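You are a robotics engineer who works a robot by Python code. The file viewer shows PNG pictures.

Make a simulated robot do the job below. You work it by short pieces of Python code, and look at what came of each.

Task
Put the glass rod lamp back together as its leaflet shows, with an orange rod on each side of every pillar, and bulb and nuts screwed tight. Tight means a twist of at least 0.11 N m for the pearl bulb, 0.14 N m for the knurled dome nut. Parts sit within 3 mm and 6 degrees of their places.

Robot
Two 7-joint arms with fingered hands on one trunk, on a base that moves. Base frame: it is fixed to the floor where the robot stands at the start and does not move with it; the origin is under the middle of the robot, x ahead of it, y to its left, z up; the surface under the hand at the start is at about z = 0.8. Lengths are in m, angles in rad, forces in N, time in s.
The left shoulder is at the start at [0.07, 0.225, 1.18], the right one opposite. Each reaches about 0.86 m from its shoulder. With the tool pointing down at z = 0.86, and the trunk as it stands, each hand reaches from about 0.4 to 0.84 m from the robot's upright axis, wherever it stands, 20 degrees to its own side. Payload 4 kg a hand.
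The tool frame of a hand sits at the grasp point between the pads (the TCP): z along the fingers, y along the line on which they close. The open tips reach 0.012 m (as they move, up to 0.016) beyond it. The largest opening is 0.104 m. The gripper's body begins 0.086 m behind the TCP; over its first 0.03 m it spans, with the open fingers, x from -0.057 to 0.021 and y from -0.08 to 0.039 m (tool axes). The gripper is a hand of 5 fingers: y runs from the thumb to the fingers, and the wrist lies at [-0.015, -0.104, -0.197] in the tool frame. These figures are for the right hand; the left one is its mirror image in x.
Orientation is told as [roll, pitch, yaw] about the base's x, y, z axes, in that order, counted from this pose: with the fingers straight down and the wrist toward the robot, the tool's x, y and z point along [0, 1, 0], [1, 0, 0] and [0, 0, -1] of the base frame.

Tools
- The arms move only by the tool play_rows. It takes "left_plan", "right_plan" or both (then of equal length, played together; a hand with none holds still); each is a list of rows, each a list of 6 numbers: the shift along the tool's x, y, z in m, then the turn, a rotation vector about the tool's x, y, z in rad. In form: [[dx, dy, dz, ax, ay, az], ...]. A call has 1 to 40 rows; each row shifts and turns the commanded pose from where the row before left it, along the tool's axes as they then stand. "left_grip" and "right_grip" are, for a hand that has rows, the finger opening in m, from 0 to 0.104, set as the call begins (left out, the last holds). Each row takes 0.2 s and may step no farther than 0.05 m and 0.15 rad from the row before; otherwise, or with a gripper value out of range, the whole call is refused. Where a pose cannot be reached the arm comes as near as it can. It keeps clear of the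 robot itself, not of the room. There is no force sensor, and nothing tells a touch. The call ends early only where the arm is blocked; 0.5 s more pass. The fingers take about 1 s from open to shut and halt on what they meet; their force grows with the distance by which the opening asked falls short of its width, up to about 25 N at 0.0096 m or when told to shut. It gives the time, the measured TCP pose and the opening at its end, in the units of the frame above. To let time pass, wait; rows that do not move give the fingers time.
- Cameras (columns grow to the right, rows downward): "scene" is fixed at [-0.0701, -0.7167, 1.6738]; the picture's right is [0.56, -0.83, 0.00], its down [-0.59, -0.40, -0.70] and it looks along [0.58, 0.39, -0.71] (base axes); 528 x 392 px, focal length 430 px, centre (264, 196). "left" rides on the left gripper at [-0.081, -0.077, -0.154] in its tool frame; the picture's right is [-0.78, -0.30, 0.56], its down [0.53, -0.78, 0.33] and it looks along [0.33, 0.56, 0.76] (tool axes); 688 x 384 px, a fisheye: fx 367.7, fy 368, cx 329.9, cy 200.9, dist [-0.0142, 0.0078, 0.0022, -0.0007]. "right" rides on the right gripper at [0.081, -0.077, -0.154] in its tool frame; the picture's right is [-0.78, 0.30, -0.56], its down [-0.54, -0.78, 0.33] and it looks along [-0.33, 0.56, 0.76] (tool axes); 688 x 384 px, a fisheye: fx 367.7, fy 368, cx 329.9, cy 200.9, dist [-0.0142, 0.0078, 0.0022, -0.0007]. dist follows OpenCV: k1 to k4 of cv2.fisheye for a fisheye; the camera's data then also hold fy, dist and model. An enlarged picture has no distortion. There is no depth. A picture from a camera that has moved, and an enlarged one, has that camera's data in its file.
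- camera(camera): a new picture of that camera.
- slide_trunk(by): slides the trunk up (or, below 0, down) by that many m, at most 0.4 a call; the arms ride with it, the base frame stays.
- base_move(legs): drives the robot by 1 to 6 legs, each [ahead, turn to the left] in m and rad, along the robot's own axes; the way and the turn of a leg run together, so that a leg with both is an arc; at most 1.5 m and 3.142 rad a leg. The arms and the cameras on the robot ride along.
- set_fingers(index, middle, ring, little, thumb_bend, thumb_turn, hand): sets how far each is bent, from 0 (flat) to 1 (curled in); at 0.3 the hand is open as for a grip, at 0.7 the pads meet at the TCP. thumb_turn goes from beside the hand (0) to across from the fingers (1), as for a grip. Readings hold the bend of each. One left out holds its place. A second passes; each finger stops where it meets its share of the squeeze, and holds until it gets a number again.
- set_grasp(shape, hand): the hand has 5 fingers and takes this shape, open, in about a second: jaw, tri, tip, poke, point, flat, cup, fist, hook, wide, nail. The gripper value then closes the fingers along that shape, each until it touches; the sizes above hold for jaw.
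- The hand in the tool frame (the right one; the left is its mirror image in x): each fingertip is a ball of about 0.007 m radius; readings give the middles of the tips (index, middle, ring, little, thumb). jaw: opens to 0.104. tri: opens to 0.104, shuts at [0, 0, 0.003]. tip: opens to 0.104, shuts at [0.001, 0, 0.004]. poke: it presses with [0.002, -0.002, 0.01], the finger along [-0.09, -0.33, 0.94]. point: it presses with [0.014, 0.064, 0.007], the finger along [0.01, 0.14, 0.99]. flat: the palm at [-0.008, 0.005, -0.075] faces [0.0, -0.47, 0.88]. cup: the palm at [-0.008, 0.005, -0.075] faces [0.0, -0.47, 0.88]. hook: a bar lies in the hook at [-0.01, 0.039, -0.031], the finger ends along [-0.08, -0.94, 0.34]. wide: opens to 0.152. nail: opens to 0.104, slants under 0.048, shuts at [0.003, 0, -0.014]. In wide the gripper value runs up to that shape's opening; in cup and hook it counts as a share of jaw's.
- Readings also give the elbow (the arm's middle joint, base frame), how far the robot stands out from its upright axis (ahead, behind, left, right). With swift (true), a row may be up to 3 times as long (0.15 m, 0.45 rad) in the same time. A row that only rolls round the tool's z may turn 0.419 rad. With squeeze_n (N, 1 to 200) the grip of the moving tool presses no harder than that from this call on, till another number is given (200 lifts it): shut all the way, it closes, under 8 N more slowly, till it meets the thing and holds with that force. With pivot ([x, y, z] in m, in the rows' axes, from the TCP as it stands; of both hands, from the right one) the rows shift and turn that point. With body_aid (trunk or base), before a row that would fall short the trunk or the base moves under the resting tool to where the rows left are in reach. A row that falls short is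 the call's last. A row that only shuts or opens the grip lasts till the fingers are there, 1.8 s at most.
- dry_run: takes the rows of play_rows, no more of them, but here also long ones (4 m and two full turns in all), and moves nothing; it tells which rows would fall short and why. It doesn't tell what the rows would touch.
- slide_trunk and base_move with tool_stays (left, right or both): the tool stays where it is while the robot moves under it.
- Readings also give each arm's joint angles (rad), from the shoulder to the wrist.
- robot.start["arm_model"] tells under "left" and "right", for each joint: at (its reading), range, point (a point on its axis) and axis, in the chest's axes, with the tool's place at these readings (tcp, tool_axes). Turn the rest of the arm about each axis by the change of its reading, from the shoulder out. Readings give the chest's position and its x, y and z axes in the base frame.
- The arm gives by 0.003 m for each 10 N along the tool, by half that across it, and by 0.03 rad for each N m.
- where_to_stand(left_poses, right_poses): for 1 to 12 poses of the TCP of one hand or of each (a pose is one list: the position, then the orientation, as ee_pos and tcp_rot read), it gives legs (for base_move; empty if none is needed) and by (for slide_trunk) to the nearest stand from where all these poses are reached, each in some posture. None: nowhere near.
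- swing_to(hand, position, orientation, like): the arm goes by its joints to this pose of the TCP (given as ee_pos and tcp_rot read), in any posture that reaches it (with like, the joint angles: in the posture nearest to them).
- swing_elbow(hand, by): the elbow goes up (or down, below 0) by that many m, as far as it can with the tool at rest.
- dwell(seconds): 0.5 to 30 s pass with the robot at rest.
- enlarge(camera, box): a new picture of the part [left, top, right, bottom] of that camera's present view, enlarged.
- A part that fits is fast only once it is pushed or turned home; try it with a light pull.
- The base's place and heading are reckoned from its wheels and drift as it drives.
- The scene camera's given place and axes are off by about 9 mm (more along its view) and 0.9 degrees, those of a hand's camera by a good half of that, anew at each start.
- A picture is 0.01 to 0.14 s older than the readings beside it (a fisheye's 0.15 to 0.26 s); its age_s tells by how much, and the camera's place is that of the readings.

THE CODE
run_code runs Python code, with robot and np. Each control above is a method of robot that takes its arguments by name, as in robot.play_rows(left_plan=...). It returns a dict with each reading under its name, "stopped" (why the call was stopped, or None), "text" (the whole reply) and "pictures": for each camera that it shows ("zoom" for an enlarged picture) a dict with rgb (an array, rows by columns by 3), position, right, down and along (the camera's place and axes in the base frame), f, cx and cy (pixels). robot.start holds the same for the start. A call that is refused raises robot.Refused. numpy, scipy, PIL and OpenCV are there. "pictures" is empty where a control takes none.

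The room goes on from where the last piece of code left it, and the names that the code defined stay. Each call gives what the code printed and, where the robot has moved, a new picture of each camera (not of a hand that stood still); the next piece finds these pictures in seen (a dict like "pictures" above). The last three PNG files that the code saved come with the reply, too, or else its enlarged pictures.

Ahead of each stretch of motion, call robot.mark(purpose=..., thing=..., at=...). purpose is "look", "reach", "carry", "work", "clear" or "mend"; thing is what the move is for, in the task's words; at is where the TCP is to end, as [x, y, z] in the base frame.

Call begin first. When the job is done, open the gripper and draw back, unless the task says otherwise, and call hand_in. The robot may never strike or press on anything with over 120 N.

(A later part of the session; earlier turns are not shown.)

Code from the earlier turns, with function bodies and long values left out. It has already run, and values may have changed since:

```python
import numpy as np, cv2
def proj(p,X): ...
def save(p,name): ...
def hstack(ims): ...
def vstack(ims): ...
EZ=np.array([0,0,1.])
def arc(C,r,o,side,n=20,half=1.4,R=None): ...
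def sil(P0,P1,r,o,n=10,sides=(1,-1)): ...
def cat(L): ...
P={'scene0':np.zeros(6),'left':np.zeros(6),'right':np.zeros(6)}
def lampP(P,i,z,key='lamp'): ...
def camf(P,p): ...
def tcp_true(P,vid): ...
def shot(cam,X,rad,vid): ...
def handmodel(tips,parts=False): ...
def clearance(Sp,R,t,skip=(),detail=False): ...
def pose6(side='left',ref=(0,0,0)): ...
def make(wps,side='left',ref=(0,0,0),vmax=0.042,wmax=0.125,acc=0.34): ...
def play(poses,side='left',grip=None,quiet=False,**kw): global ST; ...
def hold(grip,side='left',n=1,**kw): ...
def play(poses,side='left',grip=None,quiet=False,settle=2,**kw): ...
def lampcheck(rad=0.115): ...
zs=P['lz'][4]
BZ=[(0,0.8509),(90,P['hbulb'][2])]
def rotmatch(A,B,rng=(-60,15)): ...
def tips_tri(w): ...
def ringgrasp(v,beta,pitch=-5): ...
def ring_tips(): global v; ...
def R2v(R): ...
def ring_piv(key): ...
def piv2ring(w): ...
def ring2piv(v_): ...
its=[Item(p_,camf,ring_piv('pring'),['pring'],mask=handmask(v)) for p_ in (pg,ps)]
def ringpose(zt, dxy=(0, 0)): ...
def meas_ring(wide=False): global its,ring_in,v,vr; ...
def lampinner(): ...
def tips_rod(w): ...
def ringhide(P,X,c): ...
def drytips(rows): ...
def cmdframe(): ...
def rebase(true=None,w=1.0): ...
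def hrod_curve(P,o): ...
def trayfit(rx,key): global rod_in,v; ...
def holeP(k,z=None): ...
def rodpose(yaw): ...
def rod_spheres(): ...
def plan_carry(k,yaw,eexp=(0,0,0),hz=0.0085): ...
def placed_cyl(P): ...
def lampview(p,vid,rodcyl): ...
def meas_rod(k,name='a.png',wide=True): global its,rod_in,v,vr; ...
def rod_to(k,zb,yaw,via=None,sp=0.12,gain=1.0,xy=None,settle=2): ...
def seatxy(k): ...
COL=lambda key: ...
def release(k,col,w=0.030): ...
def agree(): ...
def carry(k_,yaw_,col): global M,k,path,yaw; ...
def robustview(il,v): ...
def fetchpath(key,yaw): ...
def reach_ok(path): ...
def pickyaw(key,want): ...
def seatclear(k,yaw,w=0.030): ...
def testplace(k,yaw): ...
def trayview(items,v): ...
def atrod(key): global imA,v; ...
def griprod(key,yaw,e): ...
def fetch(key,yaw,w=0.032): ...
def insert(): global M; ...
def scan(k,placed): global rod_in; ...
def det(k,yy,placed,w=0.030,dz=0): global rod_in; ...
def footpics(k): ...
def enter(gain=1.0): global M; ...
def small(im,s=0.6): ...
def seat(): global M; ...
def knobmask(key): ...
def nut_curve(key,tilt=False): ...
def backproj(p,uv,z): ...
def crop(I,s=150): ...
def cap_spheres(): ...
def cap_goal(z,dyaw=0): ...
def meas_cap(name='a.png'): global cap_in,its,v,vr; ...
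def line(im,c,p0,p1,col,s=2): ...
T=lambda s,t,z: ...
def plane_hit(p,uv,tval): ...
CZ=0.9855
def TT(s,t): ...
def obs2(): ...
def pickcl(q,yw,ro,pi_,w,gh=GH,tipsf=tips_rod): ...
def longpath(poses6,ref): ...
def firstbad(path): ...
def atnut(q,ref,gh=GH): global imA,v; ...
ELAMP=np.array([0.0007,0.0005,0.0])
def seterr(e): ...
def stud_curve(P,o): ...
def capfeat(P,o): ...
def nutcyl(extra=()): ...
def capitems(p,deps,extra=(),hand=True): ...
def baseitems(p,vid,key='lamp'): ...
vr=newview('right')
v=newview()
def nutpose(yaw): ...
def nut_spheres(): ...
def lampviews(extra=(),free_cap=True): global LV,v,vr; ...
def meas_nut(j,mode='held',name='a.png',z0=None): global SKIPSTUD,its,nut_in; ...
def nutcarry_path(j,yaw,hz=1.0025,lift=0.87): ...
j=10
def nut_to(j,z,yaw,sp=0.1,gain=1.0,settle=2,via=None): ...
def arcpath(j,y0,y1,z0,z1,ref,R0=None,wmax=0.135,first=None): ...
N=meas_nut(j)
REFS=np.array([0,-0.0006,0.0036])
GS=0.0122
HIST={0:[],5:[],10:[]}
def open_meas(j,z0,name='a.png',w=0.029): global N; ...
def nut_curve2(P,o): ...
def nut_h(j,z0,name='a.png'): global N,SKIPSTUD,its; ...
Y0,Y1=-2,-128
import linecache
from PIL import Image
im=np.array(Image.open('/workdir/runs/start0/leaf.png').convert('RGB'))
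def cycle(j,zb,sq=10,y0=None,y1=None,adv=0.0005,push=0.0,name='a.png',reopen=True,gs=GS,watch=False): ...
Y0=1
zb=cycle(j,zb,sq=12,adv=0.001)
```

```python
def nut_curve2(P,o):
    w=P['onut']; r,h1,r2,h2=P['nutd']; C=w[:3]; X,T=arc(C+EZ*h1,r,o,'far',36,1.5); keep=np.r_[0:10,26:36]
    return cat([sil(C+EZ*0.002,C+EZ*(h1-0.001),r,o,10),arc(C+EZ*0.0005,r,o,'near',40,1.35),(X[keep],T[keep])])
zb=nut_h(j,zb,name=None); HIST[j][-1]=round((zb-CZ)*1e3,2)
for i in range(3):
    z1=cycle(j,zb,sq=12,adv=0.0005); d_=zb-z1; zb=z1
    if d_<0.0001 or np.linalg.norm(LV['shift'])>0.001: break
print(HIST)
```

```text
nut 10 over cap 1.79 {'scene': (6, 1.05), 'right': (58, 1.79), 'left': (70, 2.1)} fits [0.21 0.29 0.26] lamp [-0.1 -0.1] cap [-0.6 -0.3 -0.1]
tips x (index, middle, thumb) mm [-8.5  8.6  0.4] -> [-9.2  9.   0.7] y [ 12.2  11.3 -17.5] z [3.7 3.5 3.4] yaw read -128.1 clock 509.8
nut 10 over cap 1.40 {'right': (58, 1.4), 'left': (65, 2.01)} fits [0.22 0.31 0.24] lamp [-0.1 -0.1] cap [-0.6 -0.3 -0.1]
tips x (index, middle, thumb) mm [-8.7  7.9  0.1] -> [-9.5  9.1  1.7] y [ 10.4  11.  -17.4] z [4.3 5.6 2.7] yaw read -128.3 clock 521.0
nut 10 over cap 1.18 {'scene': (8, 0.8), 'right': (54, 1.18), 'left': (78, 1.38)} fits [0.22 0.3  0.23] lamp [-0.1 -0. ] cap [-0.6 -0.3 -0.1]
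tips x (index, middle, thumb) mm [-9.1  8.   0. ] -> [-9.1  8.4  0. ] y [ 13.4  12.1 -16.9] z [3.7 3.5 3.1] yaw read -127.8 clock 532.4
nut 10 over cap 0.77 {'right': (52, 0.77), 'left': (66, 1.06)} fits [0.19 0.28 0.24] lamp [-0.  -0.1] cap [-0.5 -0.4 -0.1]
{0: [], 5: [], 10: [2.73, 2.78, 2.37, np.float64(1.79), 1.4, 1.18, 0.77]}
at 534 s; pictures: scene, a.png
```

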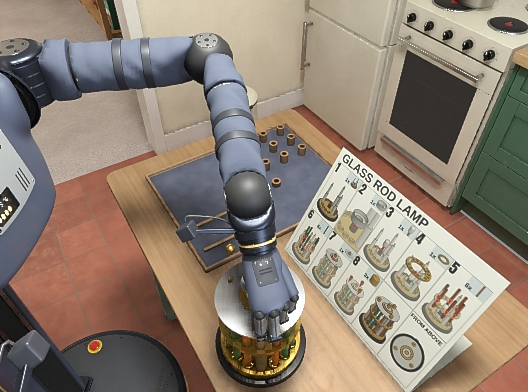

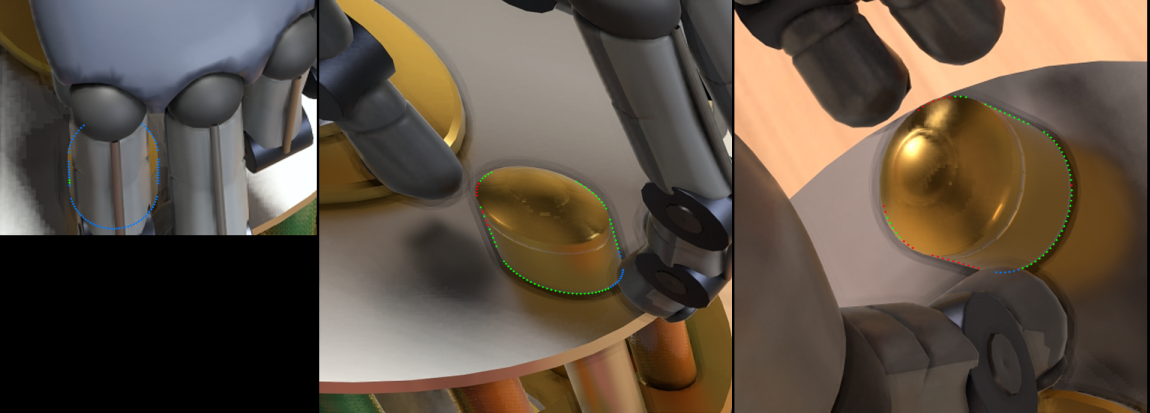

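```python
zb=cycle(j,zb,sq=14,adv=0.0004); print(HIST)
```

```text
tips x (index, middle, thumb) mm [-9.   8.5 -0.2] -> [-10.    8.5   1.6] y [ 10.1  11.5 -16.4] z [4.9 4.2 3.6] yaw read -128.1 clock 543.4
nut 10 over cap 0.35 {'right': (50, 0.35), 'left': (66, 0.68)} fits [0.26 0.32 0.26] lamp [-0.1 -0.1] cap [-0.5 -0.3 -0.2]
{0: [], 5: [], 10: [2.73, 2.78, 2.37, np.float64(1.79), 1.4, 1.18, 0.77, 0.35]}
at 545 s; pictures: scene, a.png
```

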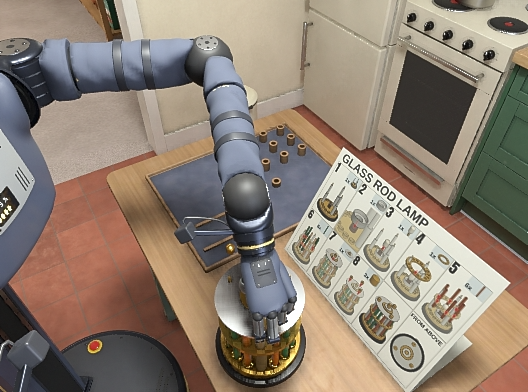

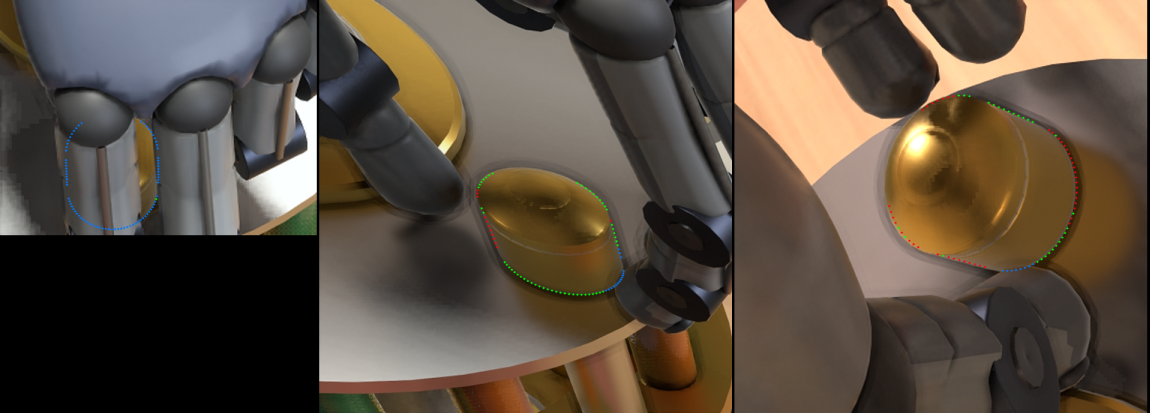

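```python
def backswing(j,zb,y0,gs=GS):
    seterr(ELAMP); zg=max(zb,CZ)+gs; s=lampP(P,j,0)[:2]; obs2()
    path=make([((*s,zg,y0,0,0),0,1)],ref=REFS,wmax=0.14)
    c=min(clearance(handmodel(tips_rod(0.029)),*q_,skip=('stud%d'%j,))[0] for q_ in path[2:]); assert c>0.0003 and reach_ok(path),c
    play(path,settle=0,quiet=True); assert not ST.get('stopped'); return zg
def tipsx(): T=np.array(ST['left_fingertips']); return (T[[0,1,4]]*1e3).round(1)
def twist(j,zg,ys,t0,lim=2.6):
    s=lampP(P,j,0)[:2]
    for y_ in ys:
        play(make([((*s,zg,y_,0,0),0,1)],ref=REFS,wmax=0.12),settle=0,quiet=True); t1=tipsx(); d_=t1[:,0]-t0[:,0]
        bend=0.5*(d_[0]+d_[1])-d_[2]
        print('yaw',y_,'read',round(np.degrees(ST['left_tcp_rot'][2]),1),'dx',d_.round(1),'bend',round(bend,1),'y',t1[:,1],'z',t1[:,2])
        if bend>lim or ST.get('stopped'): return True
    return False
zg=backswing(j,zb,Y0,gs=0.0125); hold(0.0,squeeze_n=16,settle=0,quiet=True); t0=tipsx(); print(t0.tolist()); t0[:,0]=[-8.9,8.5,0.1]
bit=twist(j,zg-0.0002,(-42,-85,-128),t0); print(bit)
hold(None,n=1,settle=0,quiet=True); z_=nut_h(j,zb,name='a.png'); rebase(tcp_true(P,v))
```

```text
[[-8.7, 11.6, 3.9], [8.6, 11.5, 3.4], [-0.1, -15.5, 3.4]]
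yaw -42 read -41.7 dx [ 0.2  1.2 -0.3] bend 1.0 y [ 11.6  10.7 -15.4] z [3.9 3.3 3.5]
yaw -85 read -84.9 dx [-1.6  0.9  1.7] bend -2.0 y [ 10.2  11.9 -15.8] z [3.4 3.2 3.2]
yaw -128 read -127.9 dx [-1.4 -0.6 -0.4] bend -0.6 y [ 12.5  11.6 -15.8] z [4.1 3.5 2.9]
False
nut 10 over cap -0.03 {'right': (22, -0.03), 'left': (40, 0.33)} fits [0.27 0.31 0.27] lamp [-0.1 -0.1] cap [-0.5 -0.3 -0.2]
  true-cmd mm [ 2.5  1.  -1.6] mrad [-3.6 -1.4 -0.2]
at 558 s; pictures: scene, left, a.png
```

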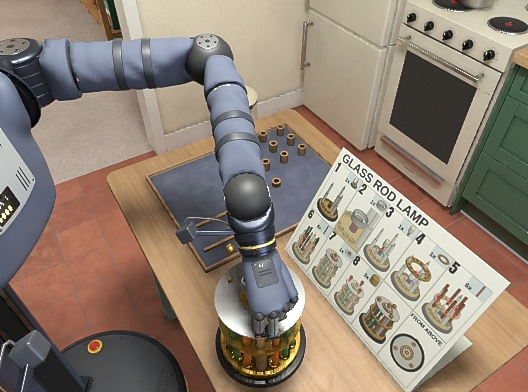

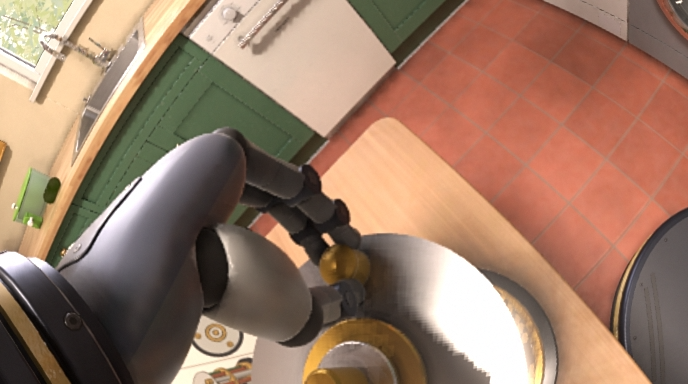

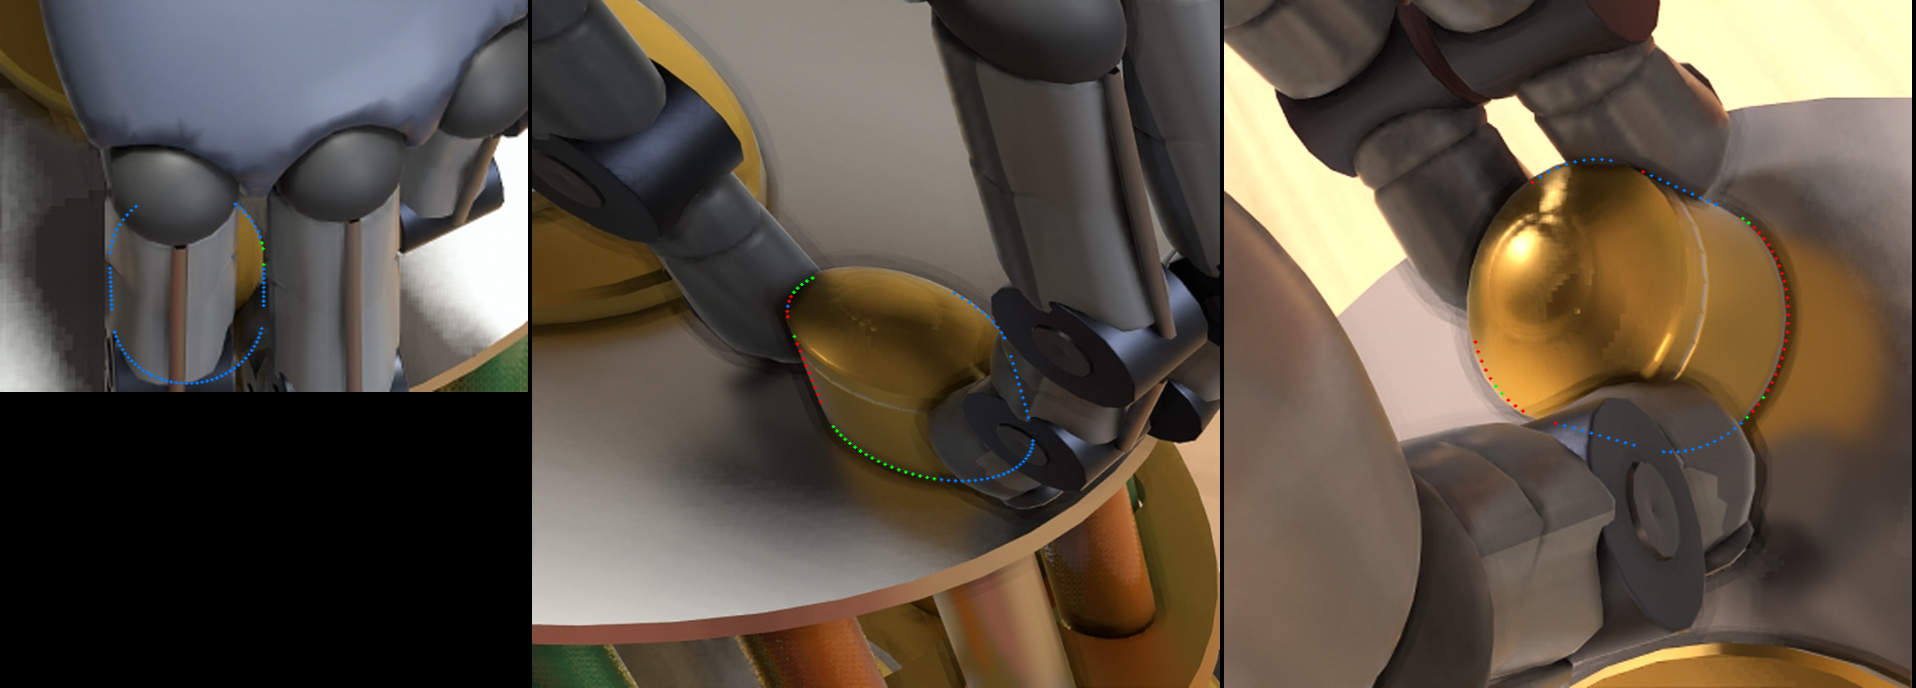

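```python
def tippic():
    return robot.enlarge(camera='left',box=[295,215,395,335])['pictures']['zoom']['rgb']
TP=[]
def twist(j,zg,ys,t0,lim=3.0):
    s=lampP(P,j,0)[:2]
    for y_ in ys:
        play(make([((*s,zg,y_,0,0),0,1)],ref=REFS,wmax=0.12),settle=1,quiet=True); t1=tipsx(); d_=t1[:,0]-t0[:,0]; TP.append(tippic())
        bend=0.5*(d_[0]+d_[1])-d_[2]
        print('yaw',y_,'read',round(np.degrees(ST['left_tcp_rot'][2]),1),'dx',d_.round(1),'bend',round(bend,1),'y',t1[:,1],'z',t1[:,2])
        if bend>lim or ST.get('stopped'): return True
    return False
def gridpics(L,s=0.68):
    out=[]
    for im in L:
        im=im.copy()
        for x in range(0,im.shape[1],80): im[:,x]=(0,255,255)
        for y in range(0,im.shape[0],80): im[y,:]=(0,255,255)
        out.append(small(im,s))
    return hstack(out)
TP.append(tippic())
hold(0.029,settle=0,quiet=True); zb=nut_h(j,CZ,name=None); HIST[j].append(round((zb-CZ)*1e3,2))
zg=backswing(j,zb,Y0,gs=0.0128); hold(0.0,squeeze_n=16,settle=0,quiet=True); print(tipsx().tolist())
bit=twist(j,zg,(-42,-85,-128),t0); print(bit); save(gridpics(TP),'b.png')
z_=nut_h(j,zb,name=None); rebase(tcp_true(P,v)); save(small(LV['im']()),'a.png')
```

```text
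nut 10 over cap 0.06 {'right': (48, 0.06), 'left': (72, 0.2)} fits [0.22 0.28 0.25] lamp [-0.1 -0.1] cap [-0.5 -0.3 -0.1]
[[-9.4, 13.1, 3.5], [8.6, 13.3, 3.7], [-0.3, -16.0, 3.4]]
yaw -42 read -41.9 dx [ 0.7  0.1 -1.3] bend 1.7 y [ 12.6  13.3 -15.5] z [4.2 3.7 2.9]
yaw -85 read -85.0 dx [0.2 0.1 0. ] bend 0.2 y [ 12.9  13.3 -14.4] z [3.2 3.7 3.2]
yaw -128 read -127.8 dx [-0.6  0.1  0. ] bend -0.2 y [ 12.3  13.3 -14.4] z [4.6 3.7 3.2]
False
nut 10 over cap -0.35 {'right': (26, -0.35), 'left': (39, -0.0)} fits [0.35 0.29 0.27] lamp [-0.1 -0.1] cap [-0.5 -0.2 -0.2]
  true-cmd mm [ 1.8  1.9 -1.7] mrad [ 2.4 -1.   2. ]
at 572 s; pictures: scene, b.png, a.png
```

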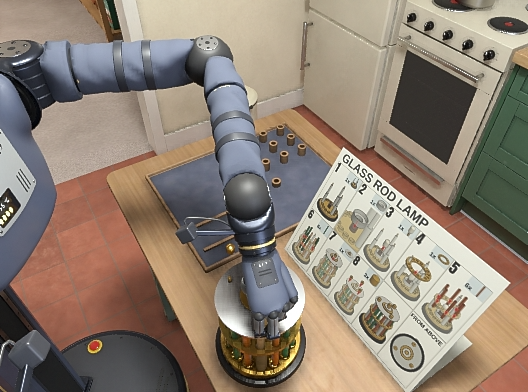

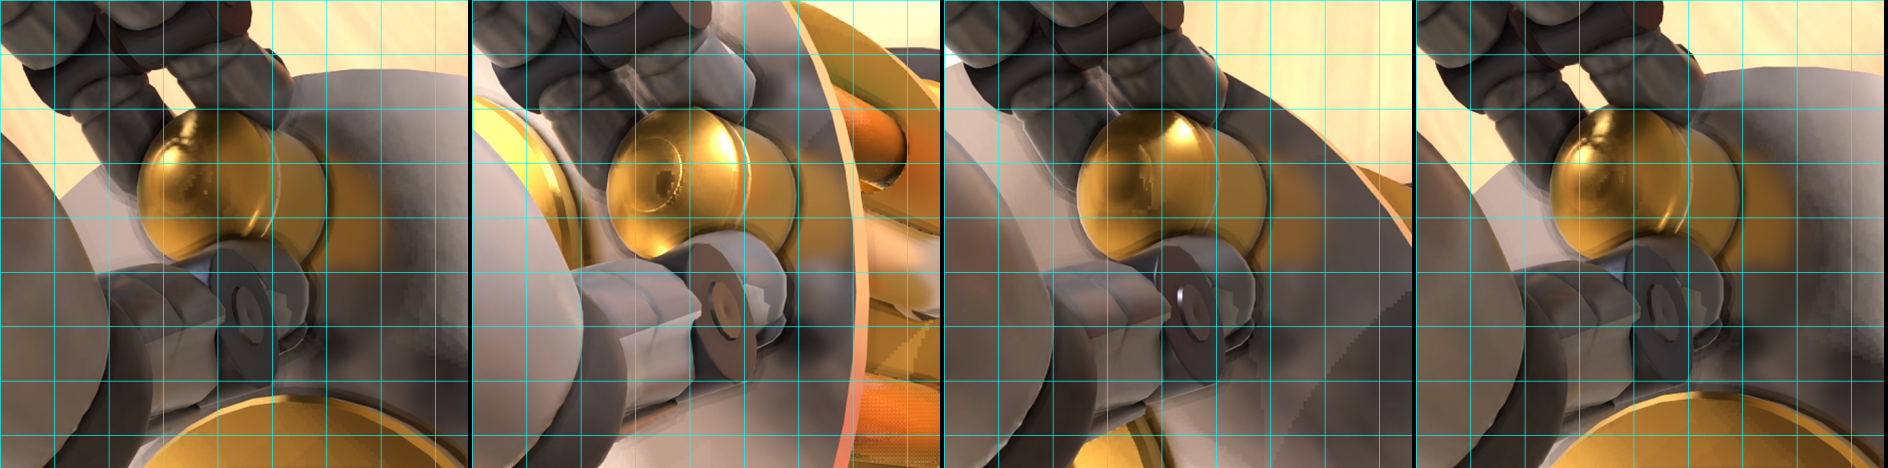

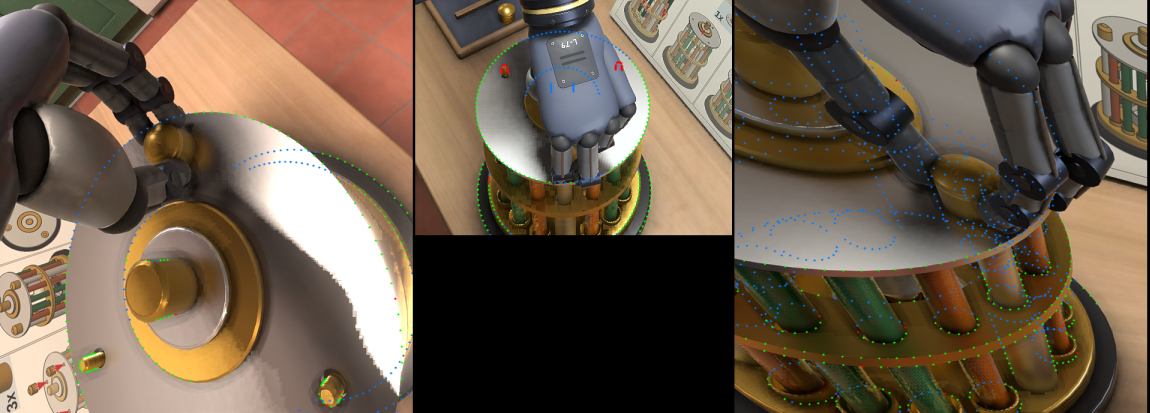

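```python
TP=[TP[-1]]
hold(0.029,settle=0,quiet=True); zb=nut_h(j,CZ,name=None); HIST[j].append(round((zb-CZ)*1e3,2))
zg=backswing(j,zb,Y0,gs=0.0128); hold(0.0,squeeze_n=16,settle=0,quiet=True); print(tipsx().tolist())
bit=twist(j,zg,(-42,-85,-128),t0); print(bit); save(gridpics(TP),'b.png')
z_=nut_h(j,zb,name=None); rebase(tcp_true(P,v)); save(small(LV['im']()),'a.png')
```

```text
nut 10 over cap -0.28 {'right': (59, -0.28), 'left': (58, 0.53)} fits [0.25 0.3  0.26] lamp [-0.1 -0.1] cap [-0.5 -0.3 -0.2]
[[-9.3, 12.9, 4.5], [8.8, 12.3, 3.2], [-1.0, -17.4, 2.1]]
yaw -42 read -41.9 dx [-0.2  0.  -1.3] bend 1.2 y [ 11.4  12.4 -16.1] z [3.9 2.7 3.2]
yaw -85 read -84.9 dx [-0.2  0.  -1.3] bend 1.2 y [ 12.1  12.4 -16.1] z [4.3 2.7 3.2]
yaw -128 read -127.9 dx [-0.2  1.7  0.2] bend 0.6 y [ 12.1  12.1 -16.6] z [4.3 4.1 2.9]
False
nut 10 over cap -0.66 {'right': (31, -0.66), 'left': (30, -2.14)} fits [0.34 0.3  0.25] lamp [-0.1 -0.1] cap [-0.9 -0.5  0.1]
  true-cmd mm [-0.3  1.8 -1.1] mrad [ 3.2 -3.3  7.7]
at 586 s; pictures: scene, b.png, a.png
```

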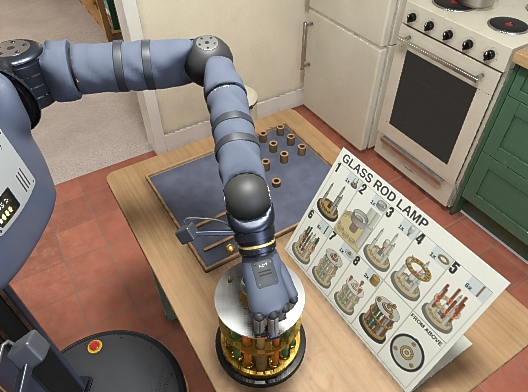

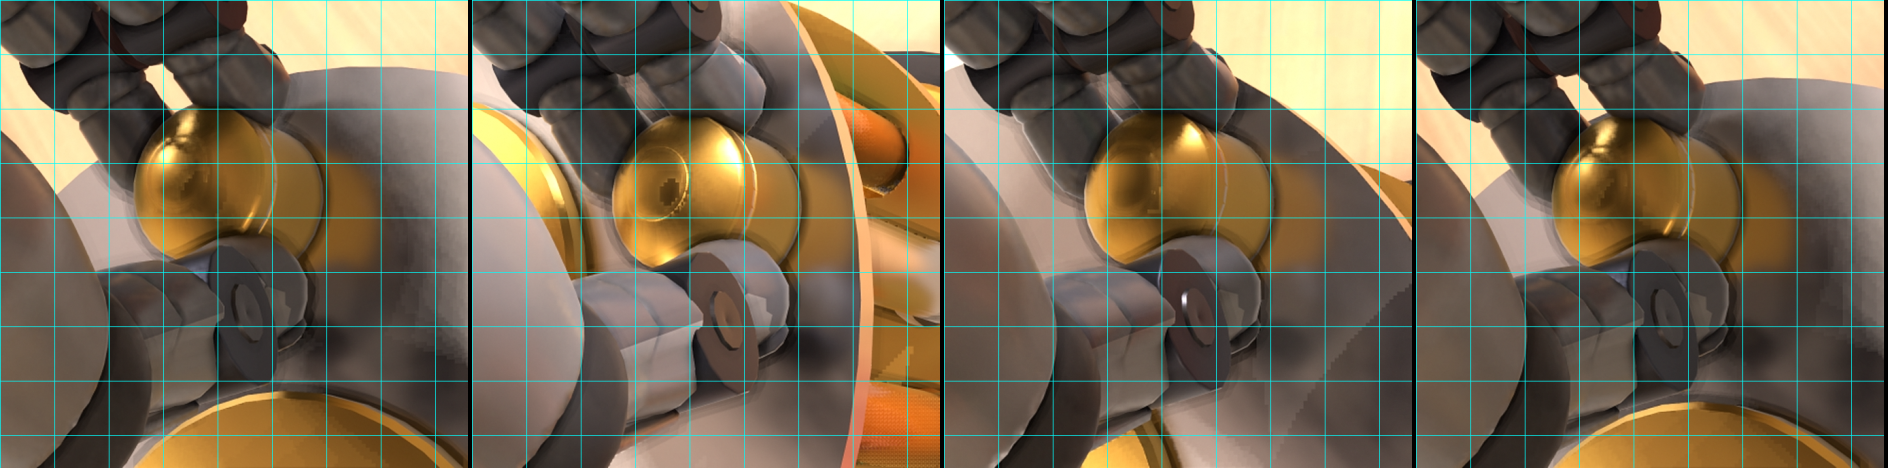

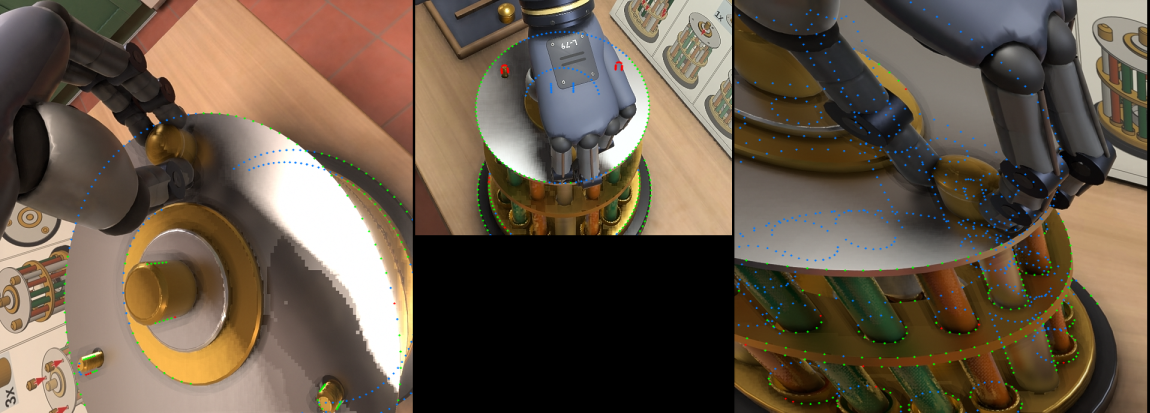

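```python
TP=[TP[-1]]
hold(0.029,settle=0,quiet=True); zb=nut_h(j,CZ-0.0005,name=None); HIST[j].append(round((zb-CZ)*1e3,2)); im1=N['im']
pz=shot('right',np.r_[lampP(P,j,0)[:2],CZ+0.004],0.018,vr); save(hstack([pz['rgb'],its[1].pic['rgb']]),'c.png')
zg=backswing(j,zb,Y0,gs=0.0128); hold(0.0,squeeze_n=16,settle=0,quiet=True); print(tipsx().tolist())
bit=twist(j,zg,(-42,-85,-128),t0); print(bit); save(gridpics(TP),'b.png')
z_=nut_h(j,zb,name=None); rebase(tcp_true(P,v))
```

```text
nut 10 over cap -0.62 {'right': (64, -0.62), 'left': (43, 0.5)} fits [0.27 0.33 0.21] lamp [-0.1 -0.1] cap [-1.  -0.6  0.3]
[[-8.6, 10.5, 4.1], [9.2, 11.6, 2.9], [0.1, -17.7, 3.0]]
yaw -42 read -41.8 dx [-1.6 -0.9  0.3] bend -1.6 y [ 12.3  11.4 -16.7] z [3.7 4.4 2.9]
yaw -85 read -84.7 dx [ 0.2  1.6 -2.3] bend 3.2 y [ 11.7  10.8 -16. ] z [4.5 4.7 3.5]
True
nut 10 over cap -0.80 {'scene': (29, -0.89), 'right': (39, -0.74), 'left': (33, 0.36)} fits [0.21 0.3  0.22] lamp [ 0.  -0.1] cap [-0.8 -0.6  0.3]
  true-cmd mm [-0.1  1.3 -1.1] mrad [ 2.  -2.2  6.3]
at 598 s; pictures: scene, left, c.png, b.png
```

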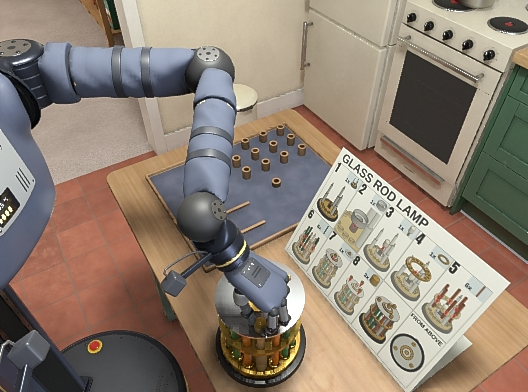

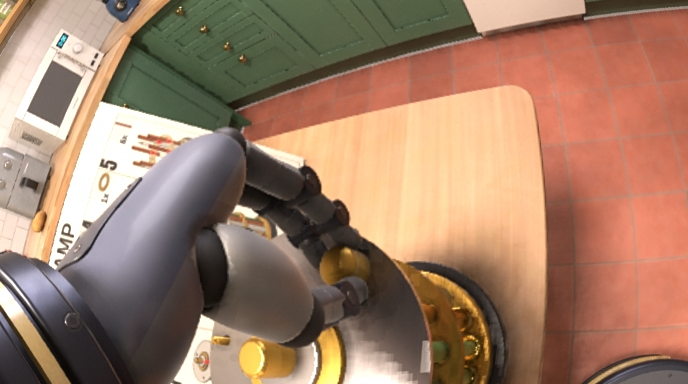

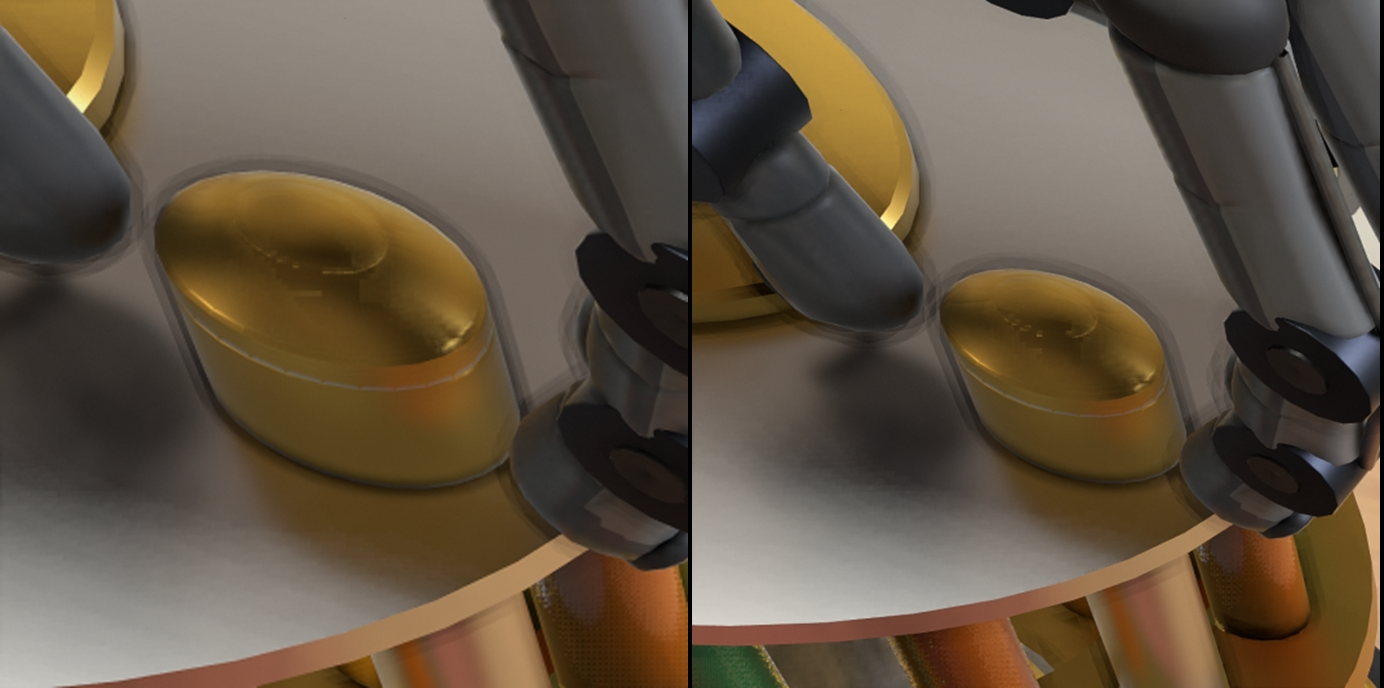

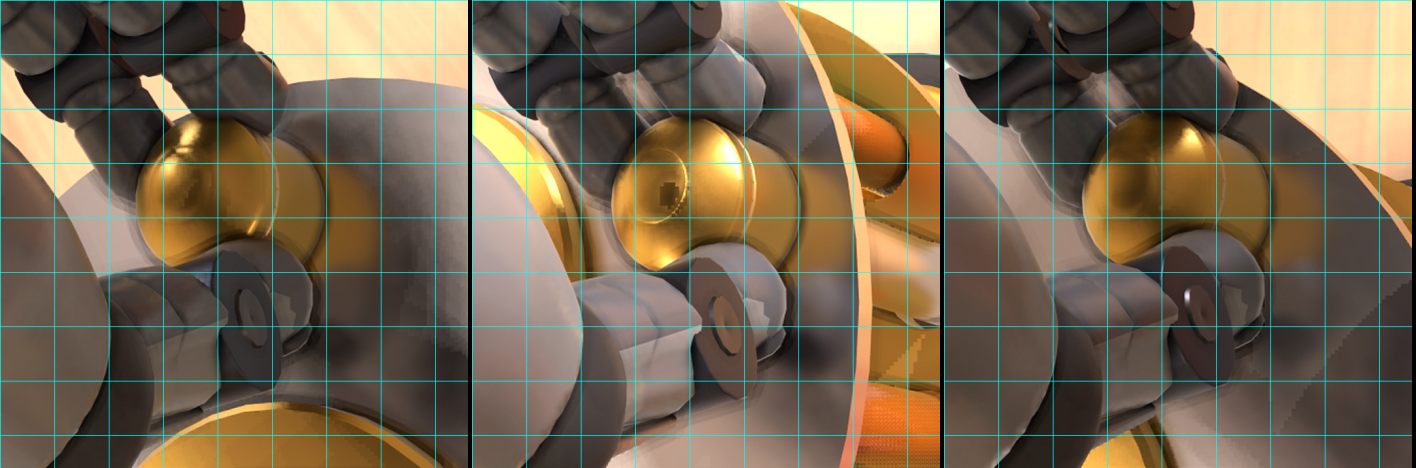

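```python
TP=[TP[-1]]
bit=twist(j,zg,(-105,),t0,lim=99); z_=nut_h(j,zb,name=None); rebase(tcp_true(P,v)); _=lampcheck(); seterr(ELAMP)
save(gridpics(TP),'b.png'); save(small(LV['im']()),'a.png')
```

```text
yaw -105 read -105.0 dx [ 0.2  0.3 -1.1] bend 1.4 y [ 11.7  10.8 -16.4] z [4.5 4.6 3.1]
nut 10 over cap -0.87 {'scene': (19, -1.07), 'right': (36, -0.81), 'left': (32, -1.94)} fits [0.38 0.32 0.26] lamp [-0.  -0.1] cap [-0.9 -0.7  0.2]
  true-cmd mm [-0.7  1.5 -0.6] mrad [ 8.4  0.6 11.2]
lamp shift mm/mrad [-0.11 -0.08 -0.54] med 0.48
at 600 s; pictures: scene, left, b.png, a.png
```

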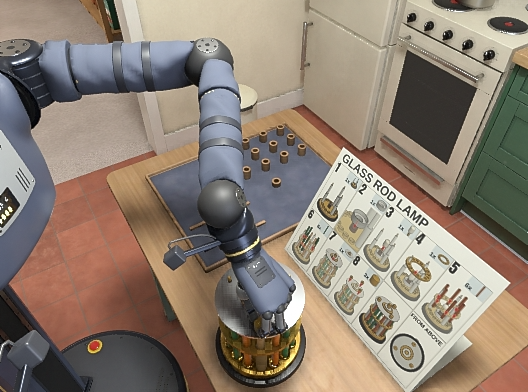

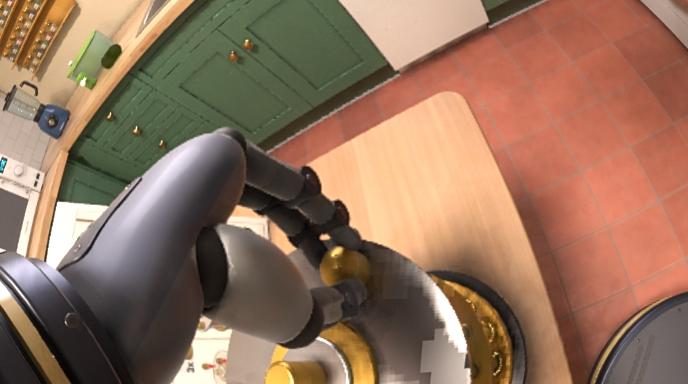

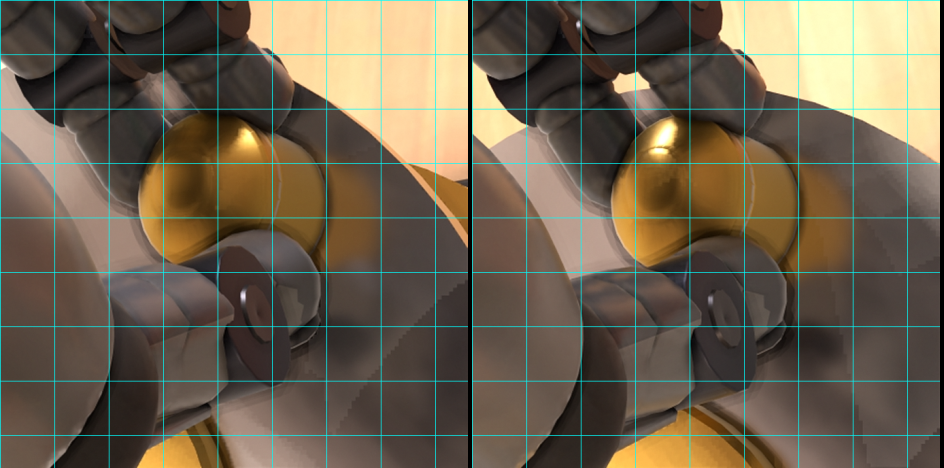

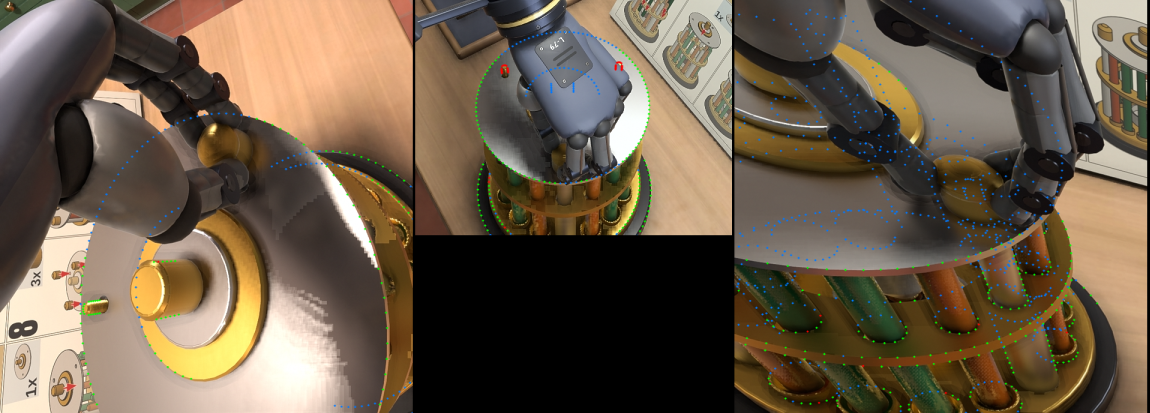

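```python
X=np.r_[lampP(P,j,0)[:2],CZ+0.012]
def facetpics():
    out=[]
    for cam_,vid_ in (('left',v),('right',vr),('scene',v)):
        try: out.append(shot(cam_,X,0.0165,vid_))
        except Exception as e: pass
    return out
F0=facetpics()
def stretch(im):
    g=cv2.cvtColor(im,cv2.COLOR_RGB2LAB); g[...,0]=cv2.createCLAHE(4.0,(4,4)).apply(g[...,0]); return cv2.cvtColor(g,cv2.COLOR_LAB2RGB)
save(hstack([stretch(p_['rgb']) for p_ in F0]),'a.png')
```

```text
at 600 s; pictures: a.png
```

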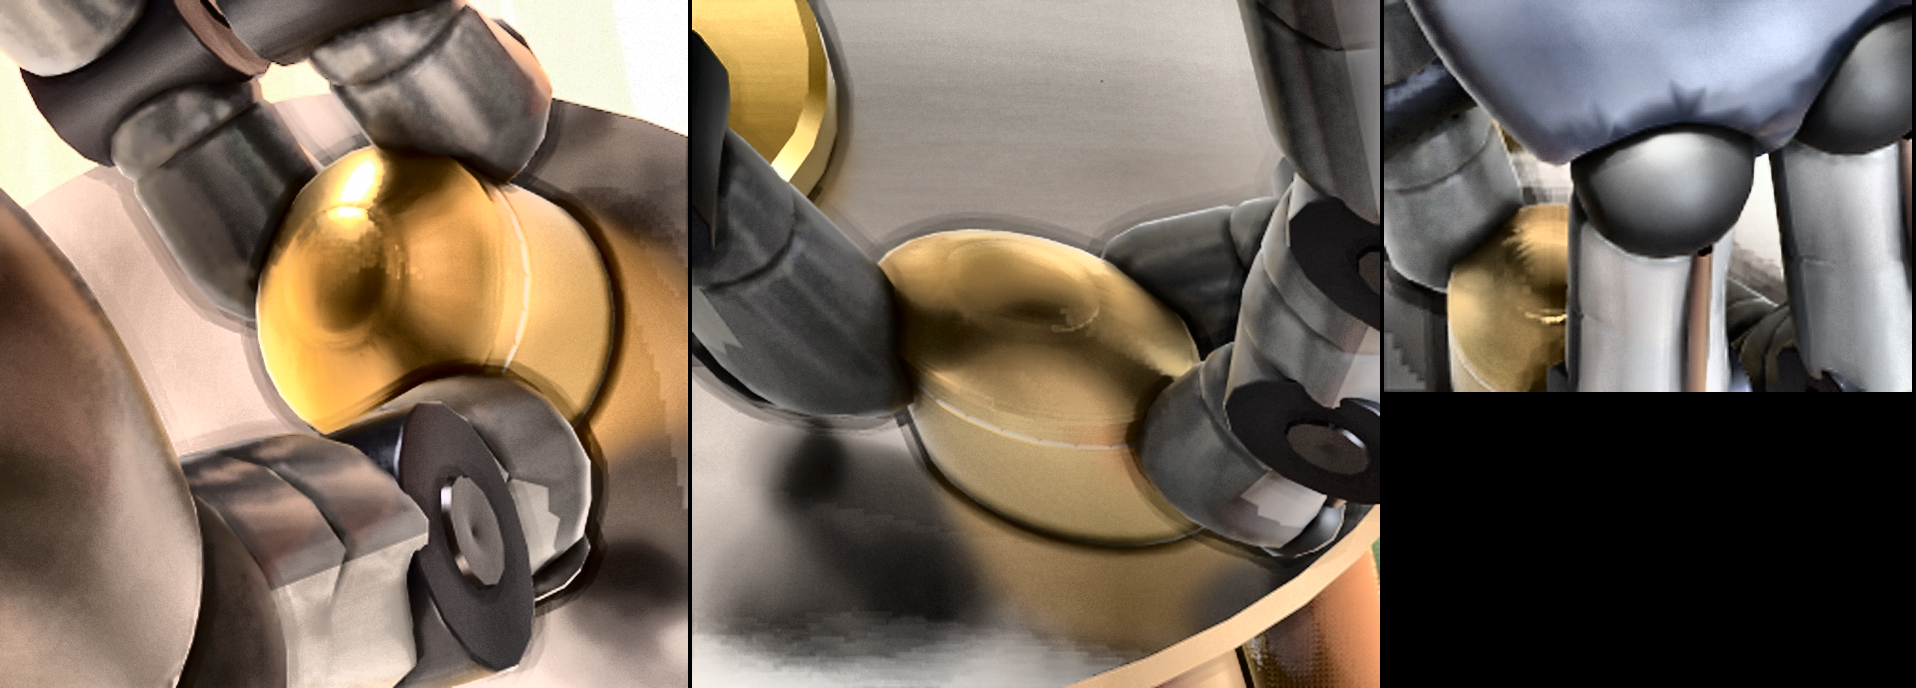

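```python
def unroll(p,j,z,span=70,res=0.125,h0=0.0105,h1=0.0165):
    c=camf(P,p); s=lampP(P,j,0)[:2]; d=c['position'][:2]-s; a0=np.degrees(np.arctan2(d[1],d[0])); a0=round(a0/5)*5
    A=np.arange(a0-span,a0+span,res); Hh=np.linspace(h1,h0,120); aa,hh=np.meshgrid(np.radians(A),Hh)
    X=np.stack([s[0]+0.0109*np.cos(aa),s[1]+0.0109*np.sin(aa),z+hh],-1).reshape(-1,3); uv=proj(c,X).reshape(*aa.shape,2).astype(np.float32)
    im=cv2.remap(p['rgb'],uv[...,0],uv[...,1],cv2.INTER_CUBIC); return A,im
def unroll_show(pics,j,z):
    rows=[]
    for p_ in pics:
        A,im=unroll(p_,j,z); g=im.astype(np.float32).mean(2); g=g-cv2.GaussianBlur(g,(0,0),14); g=np.clip(128+g*7,0,255).astype(np.uint8); g=cv2.cvtColor(g,cv2.COLOR_GRAY2RGB)
        for i,a_ in enumerate(A):
            if abs(a_/10-round(a_/10))<1e-4: g[:8,i]=(255,0,0); cv2.putText(g,str(int(round(a_))),(i-12,22),0,0.4,(255,255,0),1)
        rows.append(g)
    return vstack(rows)
save(unroll_show(F0,j,z_+0.0005),'a.png')
```

```text
at 600 s; pictures: a.png
```

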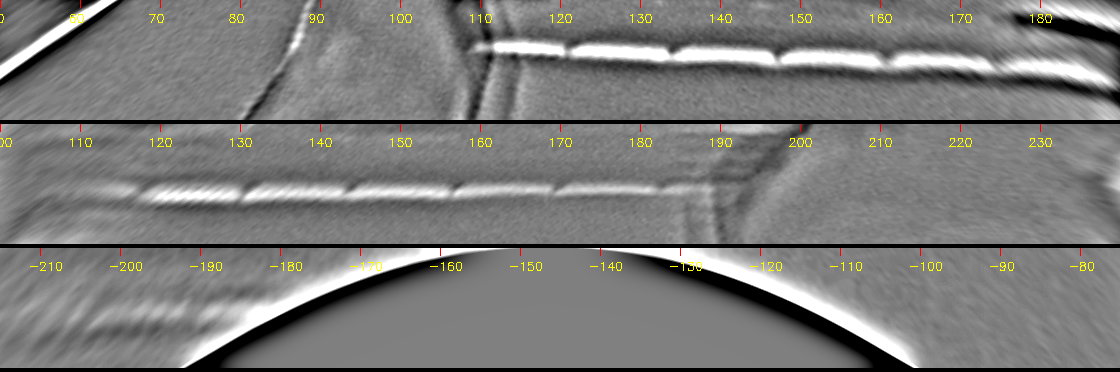

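```python
TP=[TP[-1]]
bit=twist(j,zg,(-124.3,),t0,lim=99); z_=nut_h(j,zb,name=None); rebase(tcp_true(P,v)); _=lampcheck(); seterr(ELAMP)
F1=facetpics(); save(unroll_show([F0[1],F1[1],F0[0],F1[0]],j,z_+0.0005),'a.png'); save(gridpics(TP),'b.png')
```

```text
yaw -124.3 read -124.2 dx [-2.2  0.7  7.9] bend -8.6 y [ 11.8   8.4 -12.3] z [4.2 2.1 1.5]
nut 10 over cap -0.68 {'scene': (14, -0.06), 'right': (31, -0.81), 'left': (62, -0.09)} fits [0.29 0.33 0.25] lamp [-0.  -0.1] cap [-0.7 -0.5 -0. ]
  true-cmd mm [ 3.1 -2.6 -0.4] mrad [-2.6 -3.9  3.7]
lamp shift mm/mrad [-0.12 -0.17 -0.75] med 0.53
at 602 s; pictures: scene, left, a.png, b.png
```

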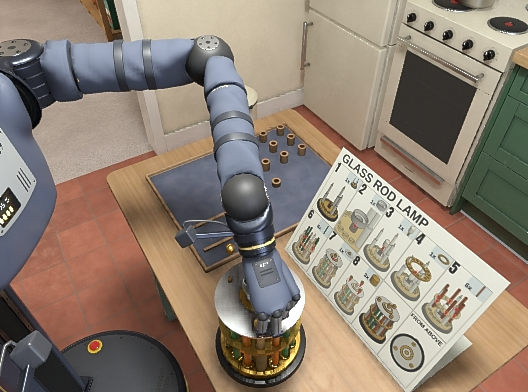

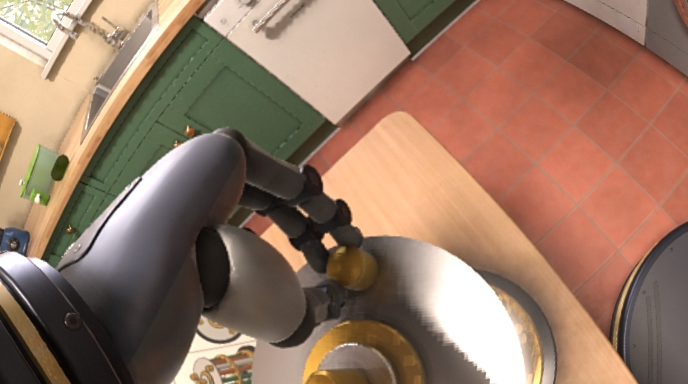

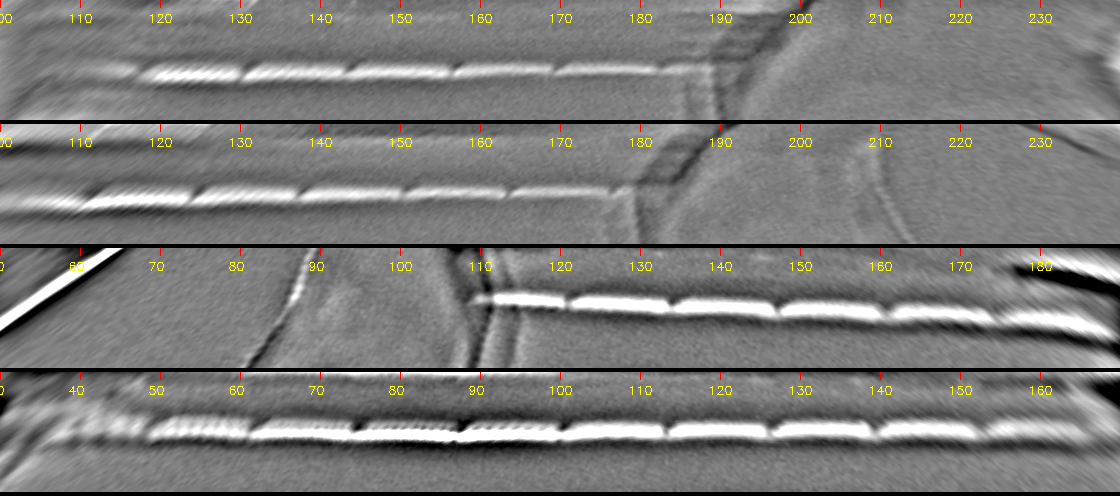

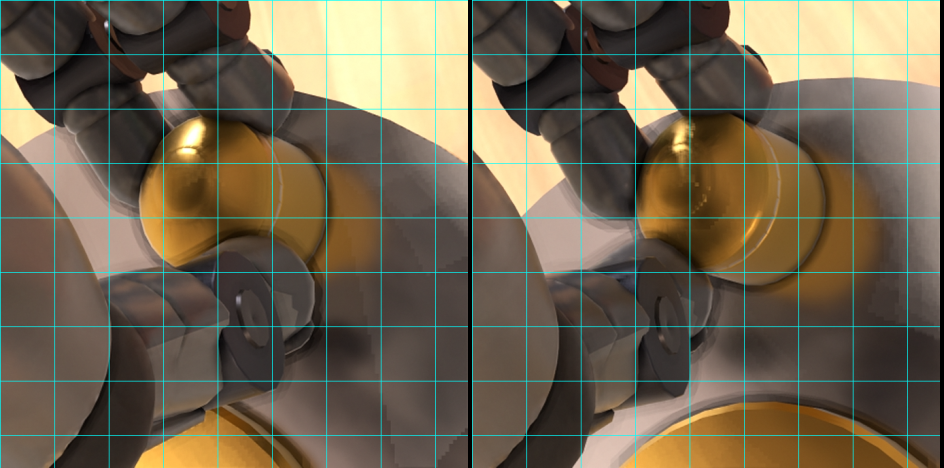

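```python
print(ST['left_bend'])
def facet_phase(p,j,z,show=None):
    A,im=unroll(p,j,z,span=65); g=im.astype(np.float32).mean(2)
    hp=g-cv2.GaussianBlur(g,(0,0),sigmaX=0.1,sigmaY=10); band=cv2.GaussianBlur(hp,(0,0),sigmaX=25,sigmaY=1.5)
    row=np.argmax(band[25:100],0)+25; st=band[row,np.arange(len(A))]; ok=st>0.35*np.percentile(st,85)
    from scipy.ndimage import median_filter,gaussian_filter1d,minimum_filter1d
    co=np.polyfit(A[ok]-A.mean(),row[ok],2,w=st[ok])
    for _ in range(3):
        r_=np.polyval(co,A-A.mean()); ok2=ok&(abs(row-r_)<5)
        if ok2.sum()>50: co=np.polyfit(A[ok2]-A.mean(),row[ok2],2,w=st[ok2])
    r_=np.clip(np.round(np.polyval(co,A-A.mean())).astype(int),4,114); L=np.mean([hp[r_+d,np.arange(len(A))] for d in range(-3,4)],0)
    env=gaussian_filter1d(L,50); w=gaussian_filter1d(minimum_filter1d(ok2.astype(float),40),15); dip=np.clip((gaussian_filter1d(L,18)-gaussian_filter1d(L,3))/np.maximum(env,2),0,None)*w
    c=(dip*np.exp(1j*np.radians(A)*28)).sum(); ph=(np.degrees(np.angle(c))/28)%(360/28)
    return round(float(ph),1),round(float(abs(c)/max(dip.sum(),1e-9)),2),round(float(w.sum()*0.125))
print([facet_phase(p_,j,z_+0.0005) for p_ in (F0[1],F1[1],F0[0],F1[0])],130.2%(360/28),124%(360/28))
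hold(0.029,settle=1,quiet=True); zb=nut_h(j,zb,name='a.png'); HIST[j].append(round((zb-CZ)*1e3,2)); rebase(tcp_true(P,v)); print(ST['left_fingertips'])
F2=facetpics(); print([facet_phase(p_,j,zb+0.0005) for p_ in F2]); save(unroll_show(F2,j,zb+0.0005),'b.png')
```

```text
[0.65, 0.7, 1.0, 1.0, 0.65, 1.0]
[(1.9, 0.75, 69), (8.6, 0.65, 70), (6.1, 0.75, 74), (10.4, 0.61, 95)] 1.6285714285714121 8.285714285714281
nut 10 over cap -0.68 {'scene': (8, 0.56), 'right': (57, -0.68), 'left': (72, -0.13)} fits [0.22 0.34 0.24] lamp [-0.1 -0.1] cap [-0.7 -0.4 -0. ]
  true-cmd mm [0.  1.1 1. ] mrad [ 1.2 -1.8  3.6]
[[-0.0096, 0.0215, 0.0042], [0.0088, 0.0225, 0.0048], [0.025, -0.0068, -0.0552], [0.0361, -0.0094, -0.0624], [-0.0003, -0.0228, 0.0033]]
[(10.5, 0.46, 64), (8.7, 0.55, 121), (1.3, 0.3, 31)]
at 604 s; pictures: scene, left, a.png, b.png
```

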